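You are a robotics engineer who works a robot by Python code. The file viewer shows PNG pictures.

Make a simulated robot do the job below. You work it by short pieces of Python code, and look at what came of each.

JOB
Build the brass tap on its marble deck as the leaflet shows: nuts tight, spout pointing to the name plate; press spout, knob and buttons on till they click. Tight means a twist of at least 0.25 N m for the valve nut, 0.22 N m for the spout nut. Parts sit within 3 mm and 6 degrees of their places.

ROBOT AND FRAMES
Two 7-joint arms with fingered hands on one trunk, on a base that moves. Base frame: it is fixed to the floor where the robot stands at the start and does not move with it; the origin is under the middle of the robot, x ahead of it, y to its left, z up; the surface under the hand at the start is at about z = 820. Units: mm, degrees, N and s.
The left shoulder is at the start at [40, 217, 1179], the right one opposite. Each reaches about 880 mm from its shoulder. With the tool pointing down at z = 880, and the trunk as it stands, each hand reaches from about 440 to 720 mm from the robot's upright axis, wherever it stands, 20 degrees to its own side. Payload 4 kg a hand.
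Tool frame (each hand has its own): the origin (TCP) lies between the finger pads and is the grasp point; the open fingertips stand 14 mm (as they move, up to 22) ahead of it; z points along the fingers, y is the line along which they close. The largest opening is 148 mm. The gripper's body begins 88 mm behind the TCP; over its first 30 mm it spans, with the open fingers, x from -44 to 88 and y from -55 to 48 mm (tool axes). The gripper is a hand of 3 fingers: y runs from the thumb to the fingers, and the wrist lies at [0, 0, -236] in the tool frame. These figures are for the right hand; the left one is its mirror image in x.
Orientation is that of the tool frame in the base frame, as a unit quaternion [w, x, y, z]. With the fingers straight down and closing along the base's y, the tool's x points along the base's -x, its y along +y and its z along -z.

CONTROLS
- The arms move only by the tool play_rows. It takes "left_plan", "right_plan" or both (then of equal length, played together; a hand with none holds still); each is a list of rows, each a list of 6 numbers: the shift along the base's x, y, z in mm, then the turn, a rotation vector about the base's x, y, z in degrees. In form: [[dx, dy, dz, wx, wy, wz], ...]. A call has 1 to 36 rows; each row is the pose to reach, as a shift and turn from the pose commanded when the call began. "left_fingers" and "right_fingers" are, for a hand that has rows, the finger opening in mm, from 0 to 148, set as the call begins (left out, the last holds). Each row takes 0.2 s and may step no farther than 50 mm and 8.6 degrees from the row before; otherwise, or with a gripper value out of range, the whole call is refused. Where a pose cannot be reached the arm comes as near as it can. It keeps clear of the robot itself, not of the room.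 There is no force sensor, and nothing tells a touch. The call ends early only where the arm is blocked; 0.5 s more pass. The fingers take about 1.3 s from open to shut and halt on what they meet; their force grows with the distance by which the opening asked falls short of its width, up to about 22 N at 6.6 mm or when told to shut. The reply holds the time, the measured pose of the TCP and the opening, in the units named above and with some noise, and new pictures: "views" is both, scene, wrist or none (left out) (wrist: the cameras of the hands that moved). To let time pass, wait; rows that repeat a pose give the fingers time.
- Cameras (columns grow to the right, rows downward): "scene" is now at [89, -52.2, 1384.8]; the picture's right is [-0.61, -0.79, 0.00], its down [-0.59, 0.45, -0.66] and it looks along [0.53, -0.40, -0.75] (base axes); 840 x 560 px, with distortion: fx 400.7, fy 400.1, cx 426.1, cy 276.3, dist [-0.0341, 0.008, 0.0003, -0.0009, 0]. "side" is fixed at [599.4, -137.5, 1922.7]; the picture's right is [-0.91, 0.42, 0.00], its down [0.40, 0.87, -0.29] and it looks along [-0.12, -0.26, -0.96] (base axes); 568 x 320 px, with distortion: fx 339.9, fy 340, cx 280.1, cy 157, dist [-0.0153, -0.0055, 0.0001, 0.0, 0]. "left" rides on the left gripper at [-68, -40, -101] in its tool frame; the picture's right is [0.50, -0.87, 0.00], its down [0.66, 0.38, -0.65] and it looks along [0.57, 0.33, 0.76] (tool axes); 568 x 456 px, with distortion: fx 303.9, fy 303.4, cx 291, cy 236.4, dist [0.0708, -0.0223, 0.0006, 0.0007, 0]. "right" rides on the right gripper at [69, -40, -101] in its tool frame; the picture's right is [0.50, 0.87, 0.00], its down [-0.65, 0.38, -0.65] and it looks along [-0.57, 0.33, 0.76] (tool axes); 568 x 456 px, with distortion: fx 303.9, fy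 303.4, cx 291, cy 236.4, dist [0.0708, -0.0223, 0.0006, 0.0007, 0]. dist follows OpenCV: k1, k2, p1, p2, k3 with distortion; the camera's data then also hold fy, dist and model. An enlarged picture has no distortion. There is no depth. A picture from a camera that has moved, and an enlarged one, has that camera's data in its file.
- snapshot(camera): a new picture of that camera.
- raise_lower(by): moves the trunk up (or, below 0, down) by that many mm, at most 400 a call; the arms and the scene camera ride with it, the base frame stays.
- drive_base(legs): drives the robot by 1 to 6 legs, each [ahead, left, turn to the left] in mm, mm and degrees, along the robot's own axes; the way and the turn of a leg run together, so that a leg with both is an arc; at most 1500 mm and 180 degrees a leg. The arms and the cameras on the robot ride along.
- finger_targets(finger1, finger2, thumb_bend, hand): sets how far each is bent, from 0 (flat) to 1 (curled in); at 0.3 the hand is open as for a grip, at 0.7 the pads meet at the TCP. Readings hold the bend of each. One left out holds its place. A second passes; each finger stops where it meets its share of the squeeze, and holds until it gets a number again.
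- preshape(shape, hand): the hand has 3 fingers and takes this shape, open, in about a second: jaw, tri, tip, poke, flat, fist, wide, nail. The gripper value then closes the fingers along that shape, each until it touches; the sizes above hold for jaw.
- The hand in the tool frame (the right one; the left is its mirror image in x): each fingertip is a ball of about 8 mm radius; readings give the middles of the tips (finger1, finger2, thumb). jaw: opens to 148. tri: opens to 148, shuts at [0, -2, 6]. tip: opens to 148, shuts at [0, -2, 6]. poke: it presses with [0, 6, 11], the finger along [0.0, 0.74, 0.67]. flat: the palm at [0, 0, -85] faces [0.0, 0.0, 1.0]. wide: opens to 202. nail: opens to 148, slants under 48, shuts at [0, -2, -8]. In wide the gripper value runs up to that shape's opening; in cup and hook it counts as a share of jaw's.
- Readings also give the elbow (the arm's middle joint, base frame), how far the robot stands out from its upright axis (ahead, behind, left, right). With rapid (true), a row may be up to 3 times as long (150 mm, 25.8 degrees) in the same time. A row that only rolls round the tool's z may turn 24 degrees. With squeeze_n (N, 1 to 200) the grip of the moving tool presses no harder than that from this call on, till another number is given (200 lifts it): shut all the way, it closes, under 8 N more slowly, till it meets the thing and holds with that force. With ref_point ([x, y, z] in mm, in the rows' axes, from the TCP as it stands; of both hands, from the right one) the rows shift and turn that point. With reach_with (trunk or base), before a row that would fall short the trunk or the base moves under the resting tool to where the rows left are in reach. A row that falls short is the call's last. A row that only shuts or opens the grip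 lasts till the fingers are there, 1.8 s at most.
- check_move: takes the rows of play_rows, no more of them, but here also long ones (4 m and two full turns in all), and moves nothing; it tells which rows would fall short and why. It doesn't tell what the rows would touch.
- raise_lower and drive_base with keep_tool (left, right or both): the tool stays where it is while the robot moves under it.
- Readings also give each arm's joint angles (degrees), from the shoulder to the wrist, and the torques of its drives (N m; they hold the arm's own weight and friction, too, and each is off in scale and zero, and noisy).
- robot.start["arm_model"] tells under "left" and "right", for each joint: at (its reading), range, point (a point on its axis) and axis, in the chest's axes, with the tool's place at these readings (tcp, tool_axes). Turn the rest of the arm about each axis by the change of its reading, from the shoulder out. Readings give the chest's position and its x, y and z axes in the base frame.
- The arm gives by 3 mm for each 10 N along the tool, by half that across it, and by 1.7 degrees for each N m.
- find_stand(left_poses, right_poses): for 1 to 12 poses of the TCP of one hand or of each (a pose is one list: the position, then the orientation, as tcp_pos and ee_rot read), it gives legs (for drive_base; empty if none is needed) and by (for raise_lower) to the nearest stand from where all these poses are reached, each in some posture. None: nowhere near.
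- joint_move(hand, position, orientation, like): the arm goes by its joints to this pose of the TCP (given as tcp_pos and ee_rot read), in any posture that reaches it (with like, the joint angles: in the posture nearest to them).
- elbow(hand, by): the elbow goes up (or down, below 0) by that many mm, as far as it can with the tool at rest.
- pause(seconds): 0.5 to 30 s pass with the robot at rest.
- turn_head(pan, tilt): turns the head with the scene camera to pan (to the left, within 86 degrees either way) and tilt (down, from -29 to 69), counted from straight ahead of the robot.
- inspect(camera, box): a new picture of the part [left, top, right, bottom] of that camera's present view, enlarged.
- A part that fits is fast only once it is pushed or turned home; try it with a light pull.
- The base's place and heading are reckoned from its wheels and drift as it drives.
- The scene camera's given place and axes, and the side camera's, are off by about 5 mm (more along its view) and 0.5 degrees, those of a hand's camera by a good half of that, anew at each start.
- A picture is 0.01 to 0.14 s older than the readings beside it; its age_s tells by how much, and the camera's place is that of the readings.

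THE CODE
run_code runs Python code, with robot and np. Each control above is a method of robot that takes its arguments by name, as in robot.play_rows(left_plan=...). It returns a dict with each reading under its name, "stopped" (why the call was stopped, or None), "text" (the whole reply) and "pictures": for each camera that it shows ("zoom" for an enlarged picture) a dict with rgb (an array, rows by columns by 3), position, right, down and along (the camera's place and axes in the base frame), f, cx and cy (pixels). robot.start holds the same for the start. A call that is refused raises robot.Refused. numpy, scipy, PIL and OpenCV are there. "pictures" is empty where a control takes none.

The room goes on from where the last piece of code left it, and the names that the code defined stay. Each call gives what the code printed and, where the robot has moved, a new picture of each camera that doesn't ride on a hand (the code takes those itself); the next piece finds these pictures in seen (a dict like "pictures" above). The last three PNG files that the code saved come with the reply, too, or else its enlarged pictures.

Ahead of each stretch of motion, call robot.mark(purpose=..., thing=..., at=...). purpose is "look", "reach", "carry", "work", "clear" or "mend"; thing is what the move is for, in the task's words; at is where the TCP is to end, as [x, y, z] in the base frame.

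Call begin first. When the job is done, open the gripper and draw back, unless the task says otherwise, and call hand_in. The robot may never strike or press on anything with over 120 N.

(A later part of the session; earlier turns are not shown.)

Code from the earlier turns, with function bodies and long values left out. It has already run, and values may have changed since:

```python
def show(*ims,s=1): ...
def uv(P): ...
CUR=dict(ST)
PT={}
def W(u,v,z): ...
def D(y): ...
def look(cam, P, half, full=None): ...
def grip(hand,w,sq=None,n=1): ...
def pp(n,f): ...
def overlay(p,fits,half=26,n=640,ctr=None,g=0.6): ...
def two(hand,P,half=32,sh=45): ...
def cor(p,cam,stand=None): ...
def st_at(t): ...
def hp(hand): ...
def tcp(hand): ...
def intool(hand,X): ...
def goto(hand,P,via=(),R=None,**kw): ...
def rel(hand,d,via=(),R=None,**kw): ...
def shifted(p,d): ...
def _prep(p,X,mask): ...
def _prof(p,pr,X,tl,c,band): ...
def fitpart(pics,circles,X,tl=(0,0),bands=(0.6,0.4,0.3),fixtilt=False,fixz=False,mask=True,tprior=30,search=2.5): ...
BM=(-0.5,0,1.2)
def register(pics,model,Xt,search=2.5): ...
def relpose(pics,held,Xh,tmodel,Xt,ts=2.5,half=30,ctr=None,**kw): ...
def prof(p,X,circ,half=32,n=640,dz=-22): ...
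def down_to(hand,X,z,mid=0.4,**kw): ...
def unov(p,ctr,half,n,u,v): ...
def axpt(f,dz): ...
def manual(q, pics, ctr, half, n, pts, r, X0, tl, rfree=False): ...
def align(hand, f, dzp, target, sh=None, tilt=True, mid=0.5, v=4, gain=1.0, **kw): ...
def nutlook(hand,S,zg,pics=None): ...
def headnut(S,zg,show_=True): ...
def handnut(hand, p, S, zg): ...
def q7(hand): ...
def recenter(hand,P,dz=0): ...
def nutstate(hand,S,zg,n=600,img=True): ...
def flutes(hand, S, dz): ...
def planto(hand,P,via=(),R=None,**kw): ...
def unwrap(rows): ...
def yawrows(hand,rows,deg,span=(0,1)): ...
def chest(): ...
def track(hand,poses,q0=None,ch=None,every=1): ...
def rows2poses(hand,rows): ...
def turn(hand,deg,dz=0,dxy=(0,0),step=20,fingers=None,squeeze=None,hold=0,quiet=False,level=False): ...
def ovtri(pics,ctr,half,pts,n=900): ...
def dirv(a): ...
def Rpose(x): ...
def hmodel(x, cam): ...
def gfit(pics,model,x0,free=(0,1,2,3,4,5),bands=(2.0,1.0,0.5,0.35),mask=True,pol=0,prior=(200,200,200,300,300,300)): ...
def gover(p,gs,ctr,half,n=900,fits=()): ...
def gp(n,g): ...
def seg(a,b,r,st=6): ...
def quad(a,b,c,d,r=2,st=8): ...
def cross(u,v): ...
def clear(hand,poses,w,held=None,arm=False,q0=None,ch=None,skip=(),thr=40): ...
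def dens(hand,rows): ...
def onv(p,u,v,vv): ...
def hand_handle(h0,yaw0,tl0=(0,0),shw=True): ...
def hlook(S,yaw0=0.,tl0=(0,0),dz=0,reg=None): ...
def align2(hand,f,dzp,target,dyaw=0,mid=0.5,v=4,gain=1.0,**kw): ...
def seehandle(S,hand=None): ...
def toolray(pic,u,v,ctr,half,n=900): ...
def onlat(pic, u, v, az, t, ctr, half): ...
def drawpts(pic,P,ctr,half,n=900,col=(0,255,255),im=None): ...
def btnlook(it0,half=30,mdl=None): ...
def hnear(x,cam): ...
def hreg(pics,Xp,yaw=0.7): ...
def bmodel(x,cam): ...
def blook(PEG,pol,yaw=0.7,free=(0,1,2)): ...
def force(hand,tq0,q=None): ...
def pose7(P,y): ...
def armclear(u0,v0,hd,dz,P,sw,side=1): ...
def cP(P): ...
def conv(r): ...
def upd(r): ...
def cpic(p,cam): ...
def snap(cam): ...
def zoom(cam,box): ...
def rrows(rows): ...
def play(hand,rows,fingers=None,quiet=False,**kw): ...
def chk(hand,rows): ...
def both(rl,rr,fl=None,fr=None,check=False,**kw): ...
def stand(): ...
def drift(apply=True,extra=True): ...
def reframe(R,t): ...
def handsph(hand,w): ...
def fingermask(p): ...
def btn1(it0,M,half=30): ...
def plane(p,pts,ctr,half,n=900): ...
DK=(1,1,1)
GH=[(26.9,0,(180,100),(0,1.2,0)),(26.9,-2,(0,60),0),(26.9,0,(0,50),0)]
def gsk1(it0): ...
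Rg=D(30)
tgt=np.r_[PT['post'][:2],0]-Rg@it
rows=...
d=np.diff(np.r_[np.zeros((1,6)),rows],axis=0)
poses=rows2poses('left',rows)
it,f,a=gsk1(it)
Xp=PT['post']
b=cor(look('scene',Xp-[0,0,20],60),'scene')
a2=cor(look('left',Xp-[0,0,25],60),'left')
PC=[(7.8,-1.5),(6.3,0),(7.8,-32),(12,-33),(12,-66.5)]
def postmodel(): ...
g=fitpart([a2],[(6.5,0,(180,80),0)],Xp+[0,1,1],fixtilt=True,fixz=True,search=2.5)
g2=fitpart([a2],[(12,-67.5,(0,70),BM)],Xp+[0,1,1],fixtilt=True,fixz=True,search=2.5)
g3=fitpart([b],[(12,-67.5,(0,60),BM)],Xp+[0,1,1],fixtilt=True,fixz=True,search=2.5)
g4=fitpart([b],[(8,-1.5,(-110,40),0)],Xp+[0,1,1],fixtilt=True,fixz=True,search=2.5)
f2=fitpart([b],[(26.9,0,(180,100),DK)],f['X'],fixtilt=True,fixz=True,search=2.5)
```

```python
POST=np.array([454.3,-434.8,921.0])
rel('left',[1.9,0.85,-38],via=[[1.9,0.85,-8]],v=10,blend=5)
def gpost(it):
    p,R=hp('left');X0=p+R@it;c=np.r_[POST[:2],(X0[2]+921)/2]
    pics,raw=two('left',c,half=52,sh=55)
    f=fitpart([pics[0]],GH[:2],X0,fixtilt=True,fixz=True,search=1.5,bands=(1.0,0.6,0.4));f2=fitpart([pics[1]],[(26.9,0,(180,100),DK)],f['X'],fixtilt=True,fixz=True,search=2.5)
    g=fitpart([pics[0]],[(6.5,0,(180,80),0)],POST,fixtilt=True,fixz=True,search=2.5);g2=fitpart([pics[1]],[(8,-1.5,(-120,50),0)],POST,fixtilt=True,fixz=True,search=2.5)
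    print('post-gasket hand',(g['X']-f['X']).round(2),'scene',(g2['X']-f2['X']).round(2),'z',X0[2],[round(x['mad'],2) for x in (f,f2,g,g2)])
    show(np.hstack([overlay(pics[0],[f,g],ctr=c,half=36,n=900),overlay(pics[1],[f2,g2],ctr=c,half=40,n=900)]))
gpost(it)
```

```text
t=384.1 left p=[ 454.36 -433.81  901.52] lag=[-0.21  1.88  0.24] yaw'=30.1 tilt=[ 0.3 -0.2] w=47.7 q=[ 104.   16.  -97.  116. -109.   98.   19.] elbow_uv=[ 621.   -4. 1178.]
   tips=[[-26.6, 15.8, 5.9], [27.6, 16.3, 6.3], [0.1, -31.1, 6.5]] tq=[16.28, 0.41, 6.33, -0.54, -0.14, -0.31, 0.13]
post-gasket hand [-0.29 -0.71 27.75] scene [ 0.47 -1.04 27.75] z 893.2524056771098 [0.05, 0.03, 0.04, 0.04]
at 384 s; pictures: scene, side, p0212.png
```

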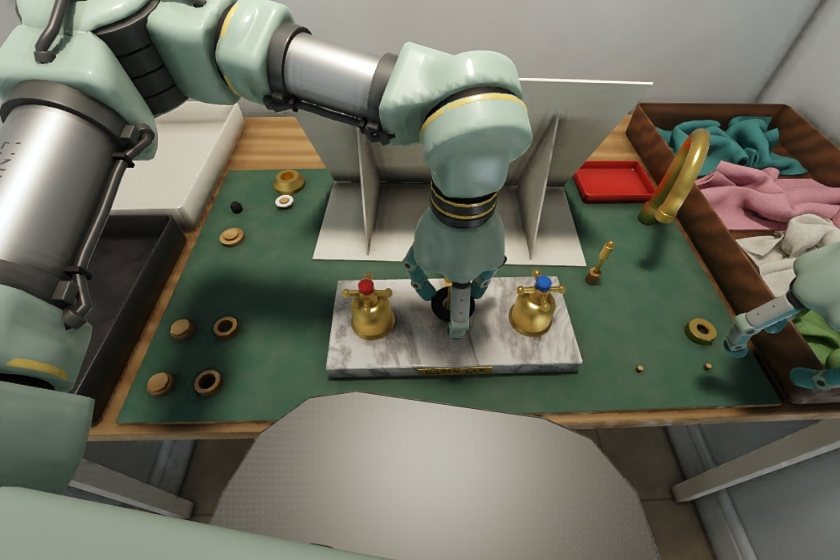

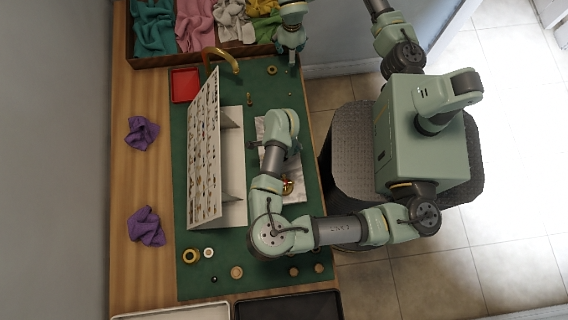

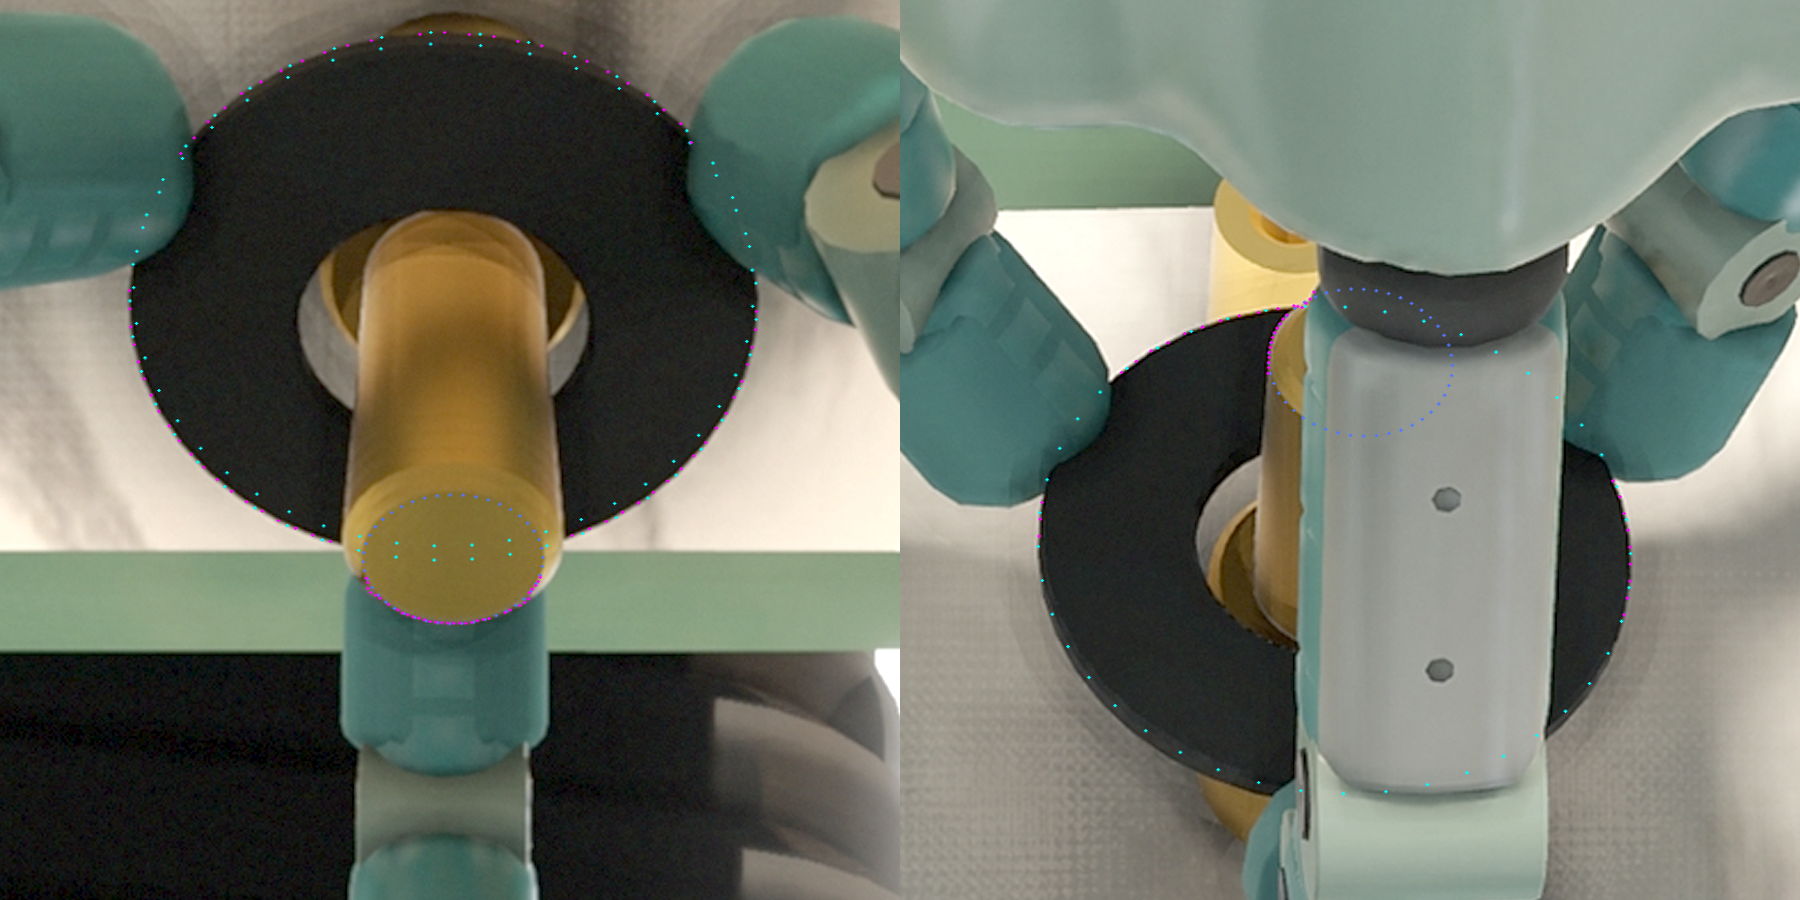

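```python
tq0=np.array(CUR['left_joint torques'])
play('left',[[0.1,-0.9,-z,0,0,0] for z in (1,3,5.5,8,11,15,19.5,23.5,26.3)])
print('F',force('left',tq0))
gpost(it)
```

```text
t=386.2 left p=[ 454.06 -434.59  874.19] lag=[-0.41  2.18  0.14] yaw'=30.0 tilt=[ 0.34 -0.15] w=47.0 q=[ 102.   15.  -99.  116. -112.   96.   21.] elbow_uv=[ 625.   -6. 1154.]
   tips=[[-25.8, 14.8, 6.5], [26.8, 16.4, 5.6], [-0.7, -30.5, 5.1]] tq=[16.72, -0.12, 6.09, -0.64, -0.16, -0.37, 0.1]
F [0.03 0.23 0.47]
post-gasket hand [ 0.57  0.06 55.08] scene [ 1.35  0.26 55.08] z 865.9248765035225 [0.12, 0.03, 0.07, 0.12]
at 386 s; pictures: scene, side, p0213.png
```

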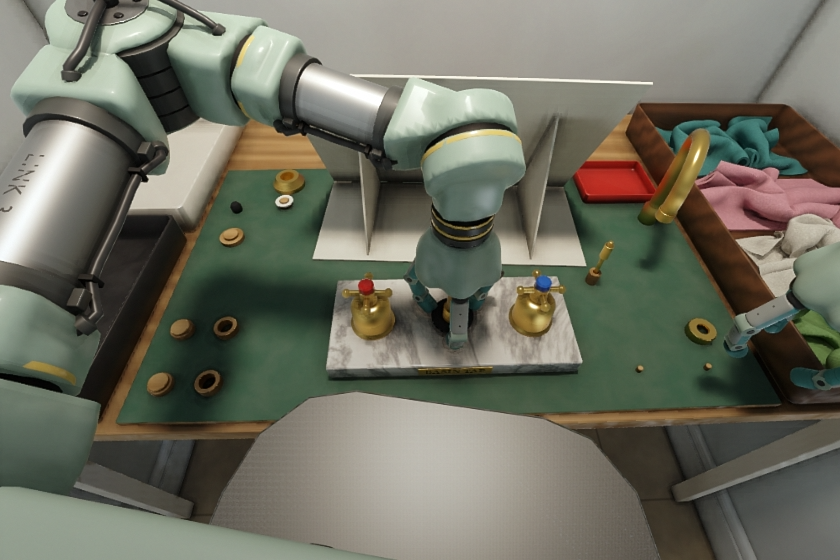

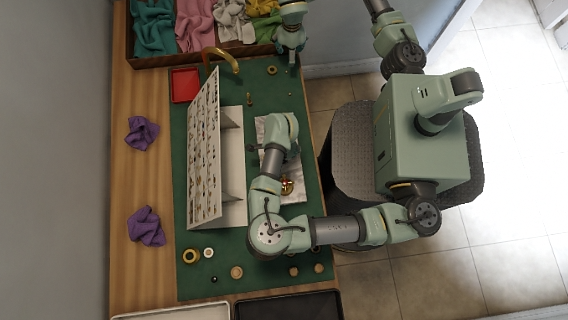

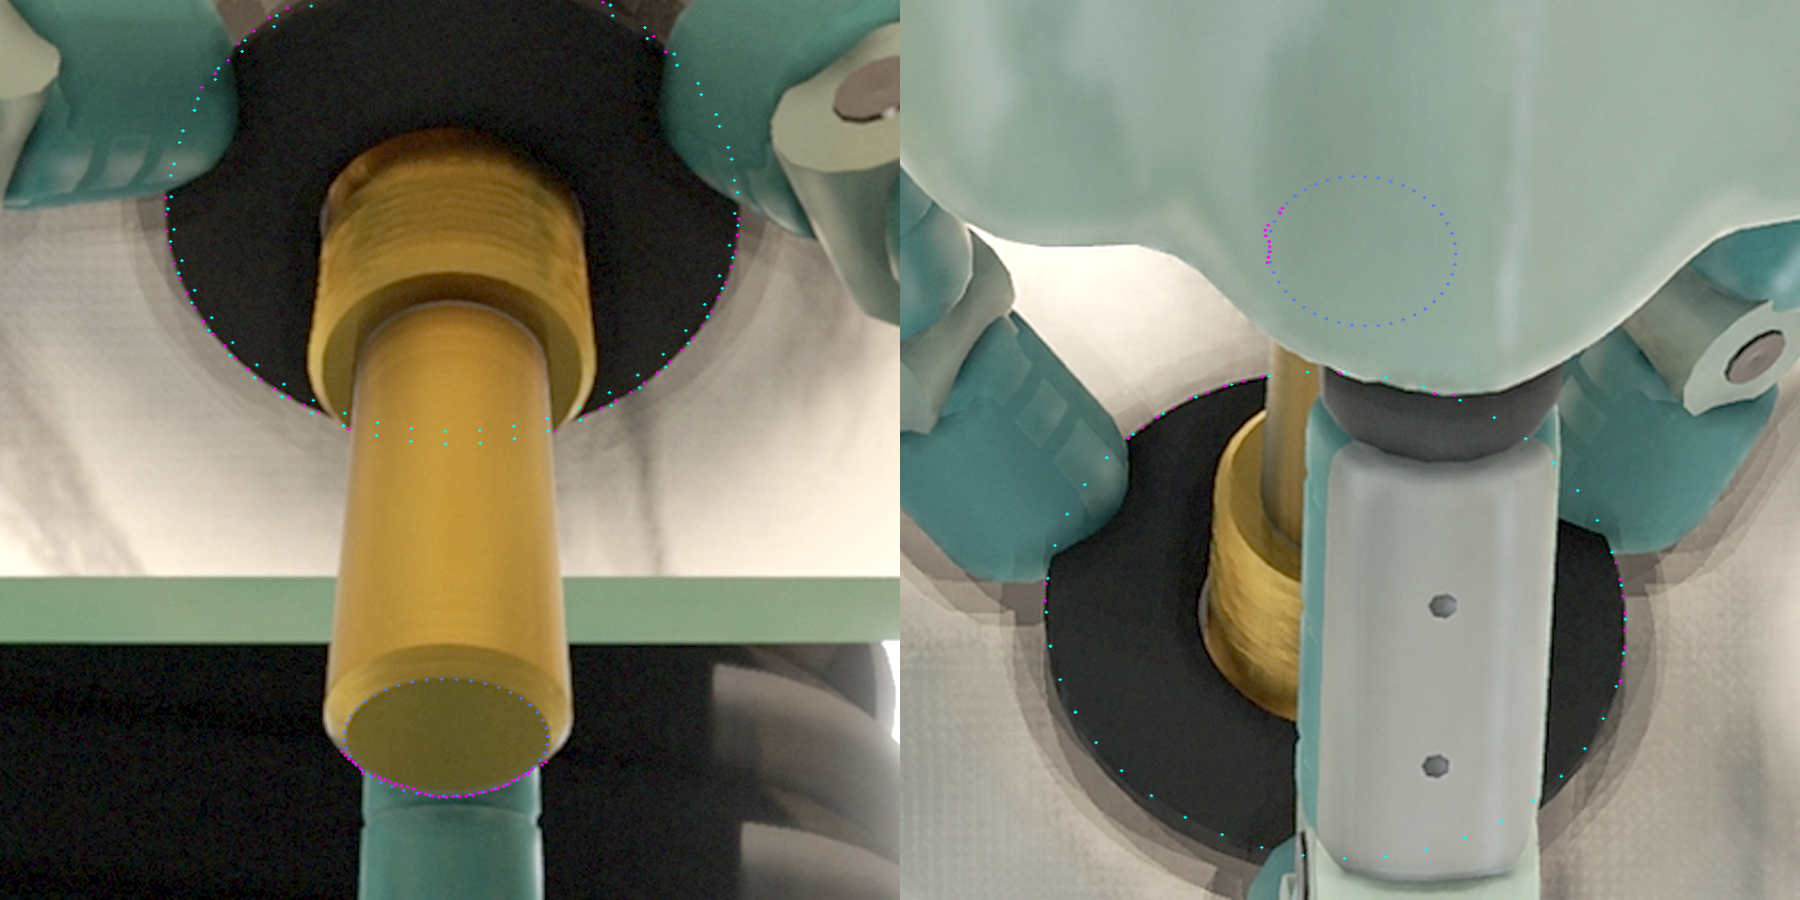

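```python
robot.mark(purpose='clear',thing='black gasket',at=[float(POST[0]),float(POST[1]),965.])
grip('left',66)
c=np.r_[POST[:2],858];pics,raw=two('left',c,half=52,sh=55)
show(np.hstack([overlay(p_,[dict(X=np.r_[POST[:2],855.5],tl=np.zeros(2),circles=[(26.9,0)])],ctr=c,half=42,n=900) for p_ in pics]))
XF=np.array([841.5,-270.5,846.0])
Rg=D(75)
rows=planto('left',[XF[0],XF[1],890],via=[[*tcp('left')[:2],972],W(556,-60,968),W(620,62,950),W(830,40,915)],R=Rg,v=42,blend=25,rspan=(0.3,0.85))
poses=rows2poses('left',rows);b=clear('left',poses,66,arm=True,thr=60);chk('left',rows)
rows2=planto('left',[XF[0],XF[1],844],via=[[*tcp('left')[:2],972],W(556,-60,968),W(620,62,950),W(830,40,915),[XF[0],XF[1],890]],R=Rg,v=42,blend=25,rspan=(0.3,0.8));chk('left',rows2)
b=clear('left',[(np.array([XF[0],XF[1],z]),Rg) for z in (890,870,845)],66,arm=True,thr=80)
print([uv(p_).round().tolist() for p_,_ in poses])
```

```text
t=387.3 left p=[ 454.06 -434.62  874.18] lag=[-0.41  2.18  0.14] yaw'=30.0 tilt=[ 0.34 -0.15] w=64.9 q=[ 102.   15.  -99.  116. -112.   96.   21.] elbow_uv=[ 625.   -6. 1154.]
   tips=[[-35.2, 20.1, 5.9], [36.0, 21.8, 5.3], [0.0, -41.1, 6.7]] tq=[17.07, 0.48, 6.43, -0.57, -0.08, -0.27, 0.08]
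{'leaflet': (14.6, 19, [833, -52, 931]), 'valveL': (22.1, 0, [599, -218, 917]), 'post': (25.7, 1, [589, -316, 913]), 'guide': (31.8, 0, [589, -316, 881]), 'valveR': (22.0, 0, [599, -333, 917]), 'deck': (16.4, 0, [520, -276, 881])}
20 every row is in reach
21 every row is in reach
{'leaflet': (15.1, 0, [833, -51, 931])}
[[566.0, -276.0, 891.0], [566.0, -276.0, 923.0], [566.0, -272.0, 962.0], [564.0, -235.0, 971.0], [562.0, -195.0, 971.0], [561.0, -155.0, 970.0], [559.0, -114.0, 969.0], [558.0, -74.0, 968.0], [569.0, -36.0, 965.0], [588.0, -1.0, 959.0], [606.0, 34.0, 954.0], [635.0, 59.0, 948.0], [674.0, 56.0, 941.0], [714.0, 52.0, 935.0], [753.0, 48.0, 928.0], [793.0, 44.0, 921.0], [831.0, 36.0, 913.0], [859.0, 19.0, 902.0], [876.0, 6.0, 894.0], [884.0, -1.0, 890.0]]
at 387 s; pictures: scene, side, p0214.png
```

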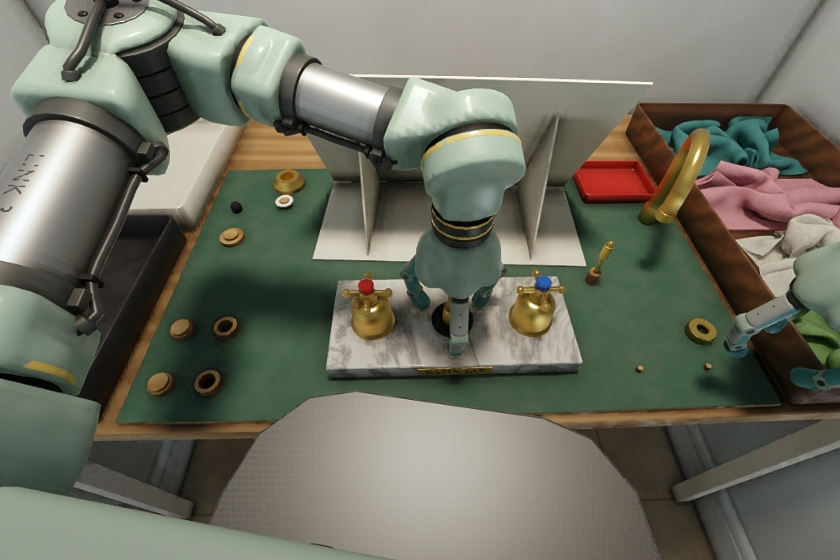

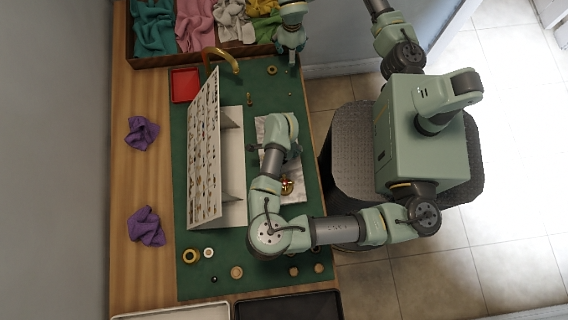

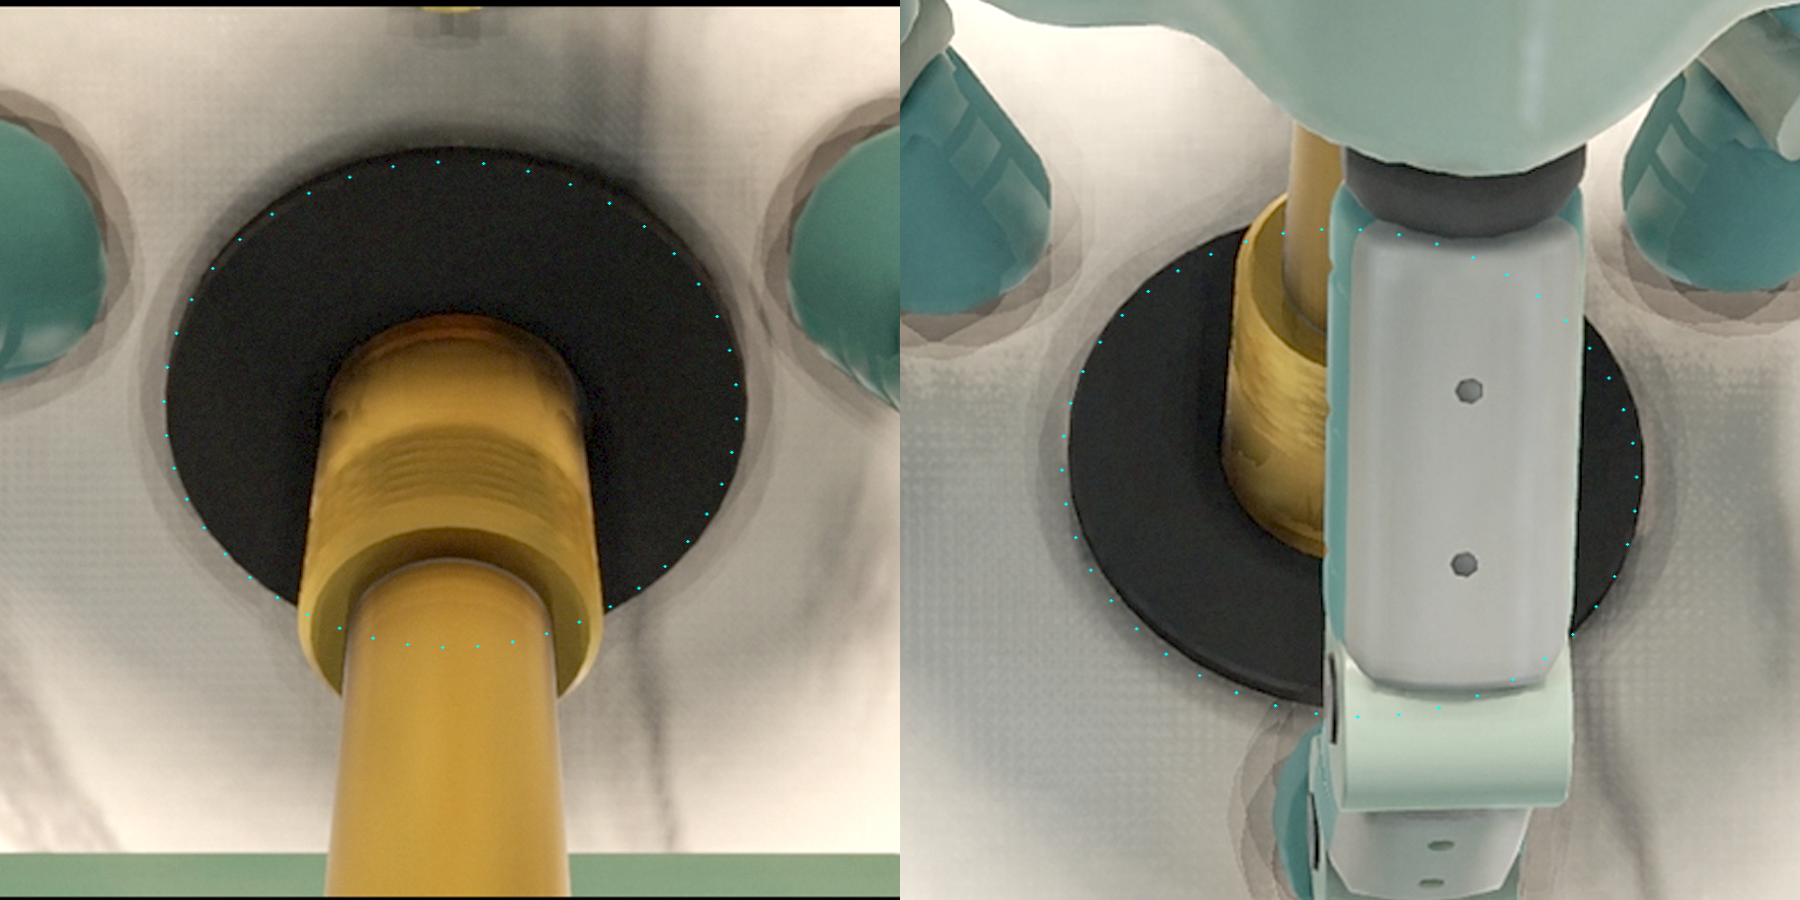

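```python
rows=planto('left',[XF[0]-1,XF[1]+2,880],via=[[*tcp('left')[:2],972],W(556,-60,968),W(620,62,950),W(835,40,912)],R=Rg,v=42,blend=25,rspan=(0.3,0.85))
robot.mark(purpose='reach',thing='brass flange',at=[float(XF[0]),float(XF[1]),845.])
play('left',rows)
pics,raw=two('left',XF-[0,0,8],half=50,sh=50)
FL=[(12.75,0,'all',0),(20,0,'all',0)]
fs=[fitpart([p_],FL,XF,fixtilt=True,fixz=True,search=4) for p_ in pics]
for f in fs: pp('flange',f)
f=fitpart([pics[0]],FL,fs[0]['X'],fixtilt=True,search=0);pp('free z',f)
f=fitpart(pics,FL,fs[0]['X'],fixtilt=True,search=2);pp('two',f)
show(np.hstack([overlay(p_,[dict(f_,circles=FL+[(28,-12),(28,-19.5)])],ctr=XF-[0,0,8],half=40,n=900) for p_,f_ in zip(pics,fs)]))
```

```text
t=391.8 left p=[ 841.28 -268.25  879.95] lag=[ 0.19  1.58 -1.42] yaw'=74.8 tilt=[-0.1   0.12] w=64.7 q=[  99.   31. -106.   48. -110.  104.  -23.] elbow_uv=[ 617.   98. 1127.]
   tips=[[-35.8, 20.0, 5.7], [35.0, 20.6, 5.9], [0.0, -41.1, 6.7]] tq=[21.23, -1.32, 4.95, -0.73, -0.11, -0.31, 0.09]
flange X [ 839.26 -271.3   846.  ] uv [882.02  -1.75] tilt [0. 0.] mad 0.166 [(0, 0, 89, -0.17), (0, 1, 89, 0.17)]
flange X [ 840.77 -270.94  846.  ] uv [883.35  -0.95] tilt [0. 0.] mad 0.125 [(0, 0, 64, -0.08), (0, 1, 49, 0.1)]
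free z X [ 839.73 -270.88  847.03] uv [882.34  -1.21] tilt [0. 0.] mad 0.171 [(0, 0, 89, -0.26), (0, 1, 89, 0.04)]
two X [ 839.61 -270.92  846.83] uv [882.24  -1.28] tilt [0. 0.] mad 0.142 [(0, 0, 89, -0.22), (0, 1, 89, 0.06), (1, 0, 65, -0.16), (1, 1, 50, 0.06)]
at 392 s; pictures: scene, side, p0215.png
```

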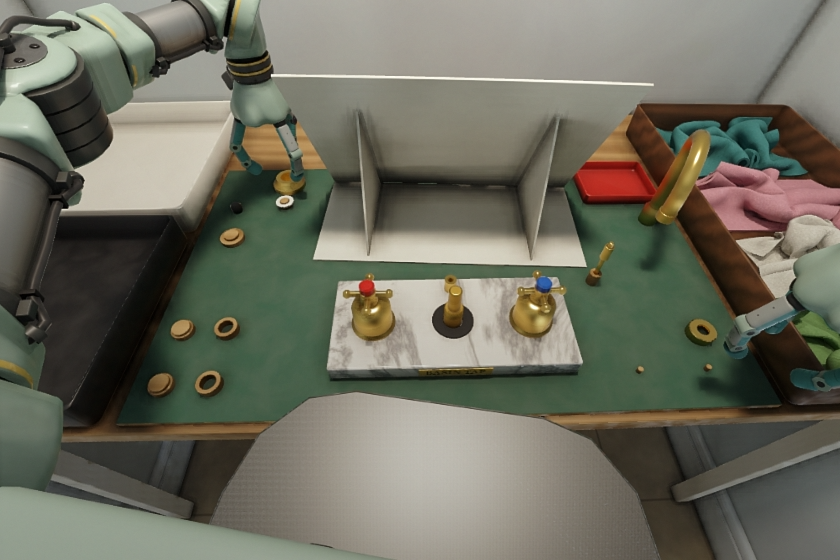

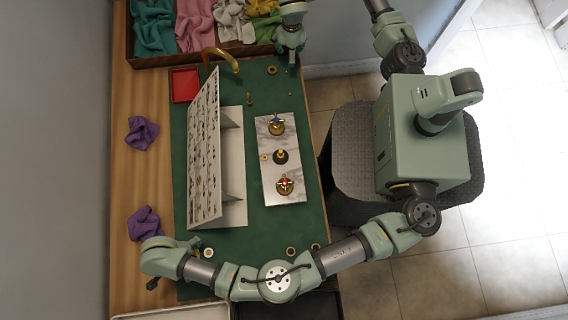

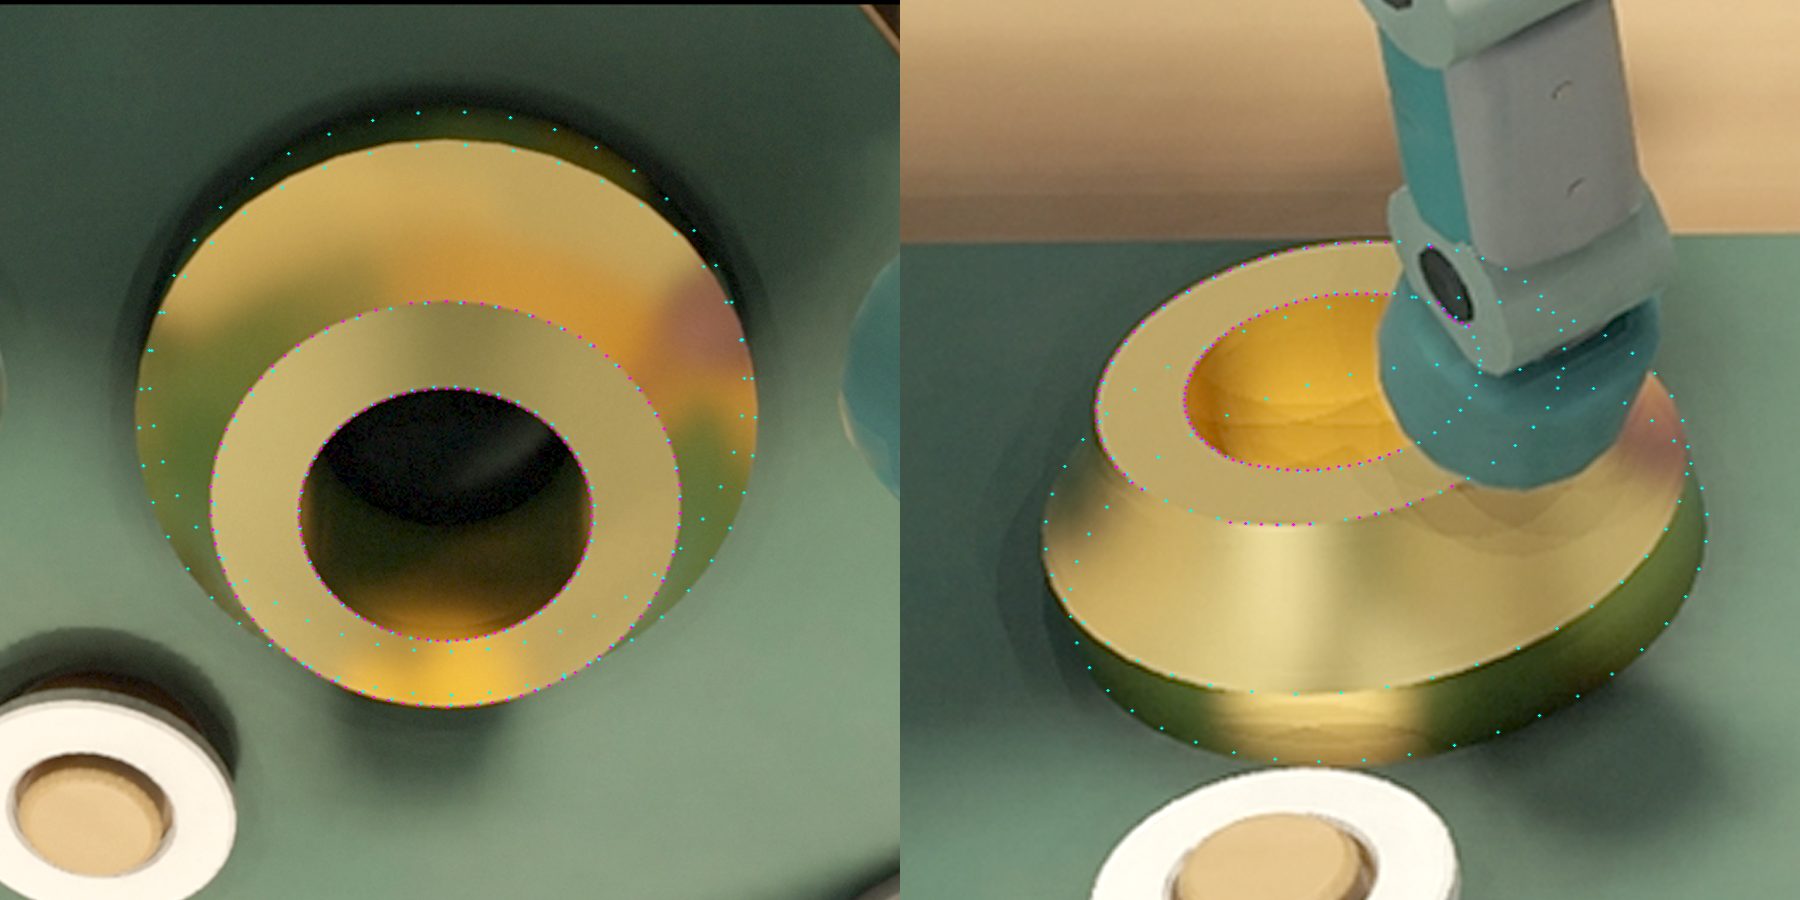

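```python
FL=[(12.5,0,'all',0),(20.05,0,'all',0)]
XF=f['X'].copy();tq0=np.array(CUR['left_joint torques'])
down_to('left',XF+[0,0.5,0],846.0,mid=0.35,v=10)
print('F',force('left',tq0))
def fl1(X0,**kw):
    a=cor(look('left',X0-[0,0,6],50),'left');f=fitpart([a],FL+[(28.1,-12.5,(0,80),(-1.3,0.5,0.3))],X0,**kw);pp('hand',f);it=intool('left',f['X']);print('intool',it);return it,f,a
it,f,a=fl1(XF,fixtilt=True);b=cor(look('scene',f['X']-[0,0,8],55),'scene')
show(np.hstack([overlay(a,[f],ctr=f['X']-[0,0,8],half=48,n=900),overlay(b,[],ctr=f['X']-[0,0,8],half=52,n=900)]))
```

```text
shift [ -1.67  -2.17 -33.95]
t=394.1 left p=[ 838.91 -270.98  846.09] lag=[1.16 1.15 0.93] yaw'=74.8 tilt=[0.09 0.15] w=64.7 q=[  95.   31. -105.   49. -110.  100.  -20.] elbow_uv=[ 617.   96. 1109.]
   tips=[[-35.8, 20.0, 5.7], [35.0, 20.6, 5.9], [0.0, -41.1, 6.7]] tq=[21.31, -0.29, 5.01, -0.56, -0.08, -0.38, 0.1]
F [-0.15  0.21  0.02]
hand X [ 838.94 -270.79  846.55] uv [881.56  -1.36] tilt [0. 0.] mad 0.041 [(0, 0, 90, 0.0), (0, 1, 88, -0.01), (0, 2, 40, -0.02)]
intool [-0.18  0.07 -0.46]
at 394 s; pictures: scene, side, p0216.png
```

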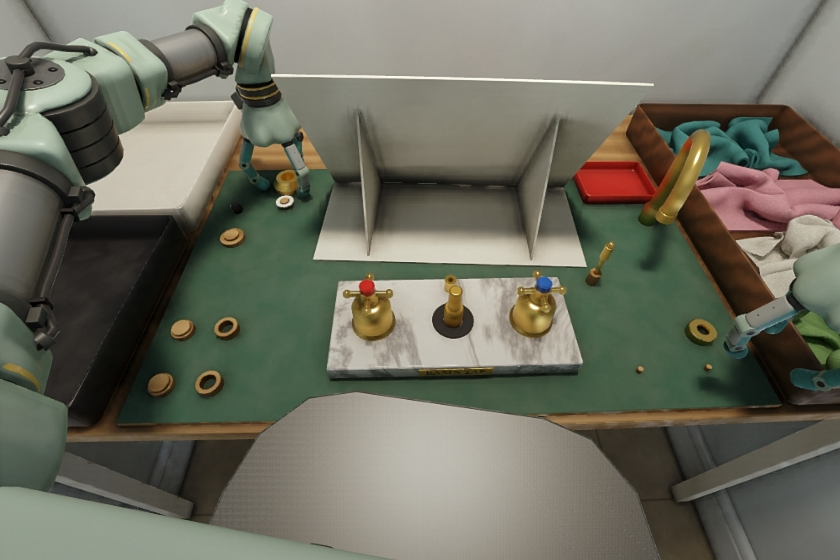

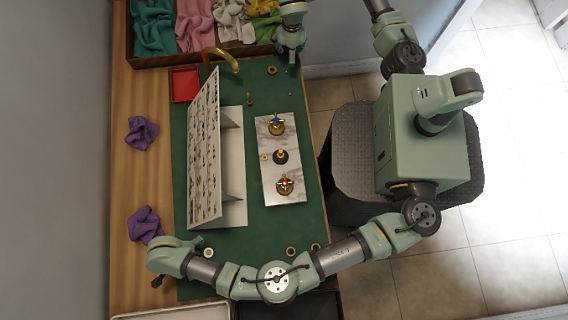

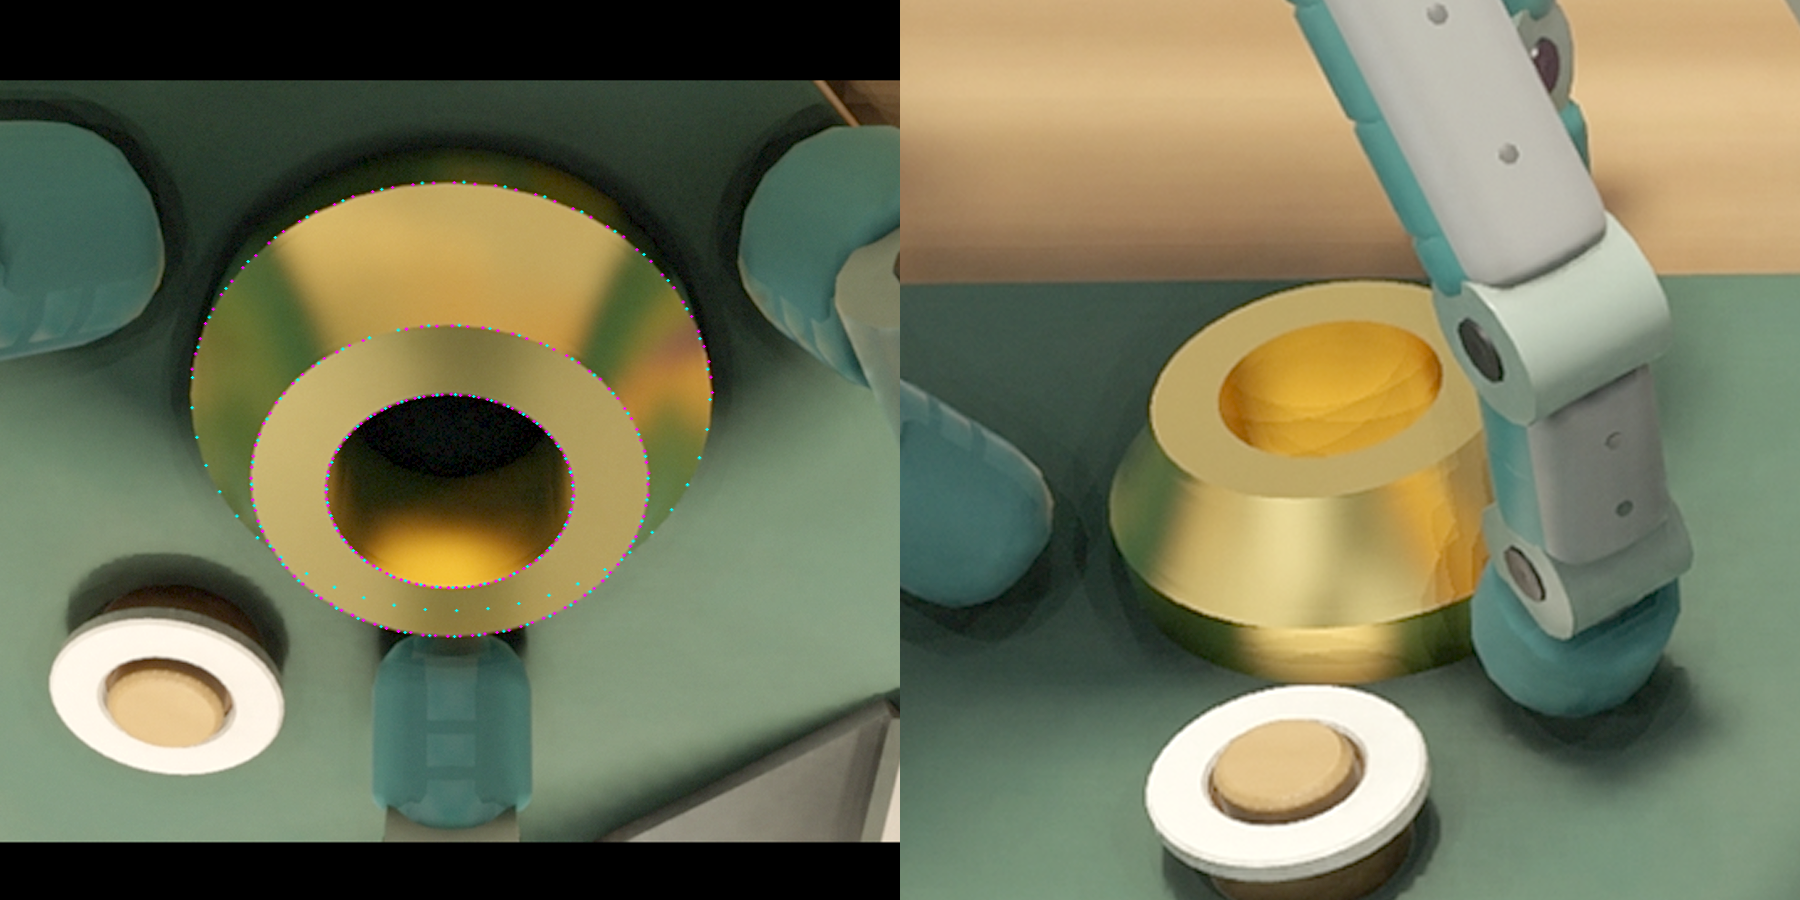

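```python
play('left',[[0,0,-1.5,0,0,0],[0,0,-3,0,0,0]])
print('F',force('left',tq0))
it,f,a=fl1(f['X'],fixtilt=True)
```

```text
t=394.6 left p=[ 838.84 -269.64  846.27] lag=[-0.74  3.05  1.73] yaw'=74.7 tilt=[-0.02  0.09] w=64.7 q=[  95.   31. -105.   49. -110.  100.  -20.] elbow_uv=[ 617.   96. 1110.]
   tips=[[-35.8, 20.0, 5.7], [35.0, 20.6, 5.9], [0.0, -41.1, 6.7]] tq=[20.05, -0.38, 4.55, -0.81, -0.11, -0.39, 0.07]
F [-0.25  0.11  2.03]
hand X [ 839.22 -270.35  847.8 ] uv [881.69  -0.86] tilt [0. 0.] mad 0.042 [(0, 0, 90, 0.04), (0, 1, 88, -0.0), (0, 2, 40, -0.04)]
intool [ 0.38 -0.7  -1.53]
at 395 s; pictures: scene, side, 1205_zoom.png
```

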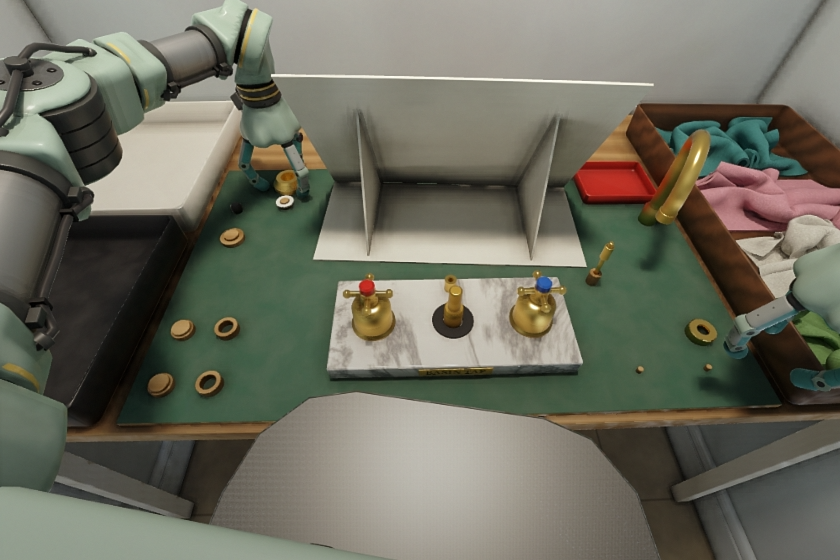

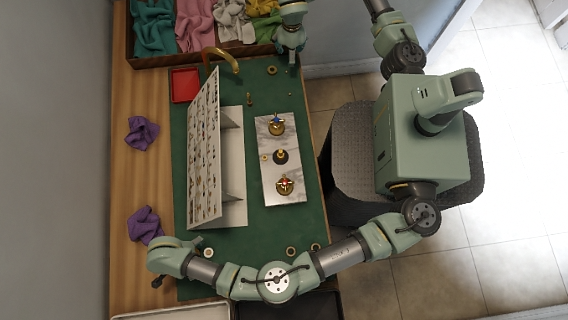

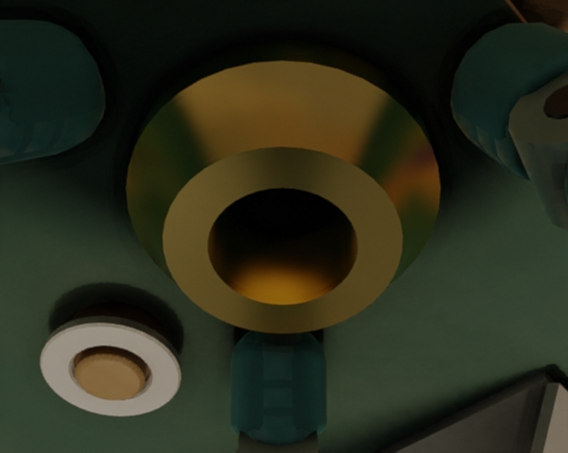

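```python
grip('left',0,12)
it,f,a=fl1(f['X'])
robot.mark(purpose='carry',thing='brass flange',at=[float(POST[0]),float(POST[1]),875.])
play('left',[[0,0,z,0,0,0] for z in (2,5,9,14,19)])
print('F',force('left',tq0))
p,R=hp('left');it,f,a=fl1(p+R@it);b=cor(look('scene',f['X']-[0,0,8],55),'scene')
show(np.hstack([overlay(a,[f],ctr=f['X']-[0,0,8],half=44,n=900),overlay(b,[],ctr=f['X']-[0,0,8],half=48,n=900)]))
```

```text
t=395.8 left p=[ 839.37 -271.5   844.48] lag=[-0.94  2.66  1.23] yaw'=74.7 tilt=[-0.08  0.03] w=49.7 q=[  95.   31. -105.   49. -110.  100.  -20.] elbow_uv=[ 619.   98. 1106.]
   tips=[[-26.7, 15.7, 5.3], [29.7, 17.7, 5.9], [-0.4, -32.1, 5.4]] tq=[19.62, -0.22, 3.99, -0.25, -0.19, -0.31, 0.13]
hand X [ 839.52 -271.39  846.84] uv [882.3   -1.76] tilt [-0.13  0.09] mad 0.036 [(0, 0, 90, 0.04), (0, 1, 86, -0.01), (0, 2, 25, -0.05)]
intool [-0.17 -0.07 -2.37]
t=397.4 left p=[ 838.38 -268.25  862.18] lag=[ 0.06  3.35 -0.67] yaw'=74.7 tilt=[-0.02  0.24] w=37.5 q=[  97.   31. -106.   49. -110.  102.  -20.] elbow_uv=[ 616.   98. 1116.]
   tips=[[-18.3, 9.9, 3.1], [18.8, 10.6, 2.7], [-0.3, -20.3, 3.8]] tq=[21.64, -1.23, 4.74, -1.15, -0.03, -0.23, 0.01]
F [ 0.47 -0.14 -0.41]
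hand X [ 835.81 -267.54  859.58] uv [877.59   0.78] tilt [ 2.08 -1.46] mad 0.165 [(0, 0, 54, -0.07), (0, 1, 24, 0.05), (0, 2, 4, -0.02)]
intool [0.81 2.54 2.6 ]
at 398 s; pictures: scene, side, p0217.png
```

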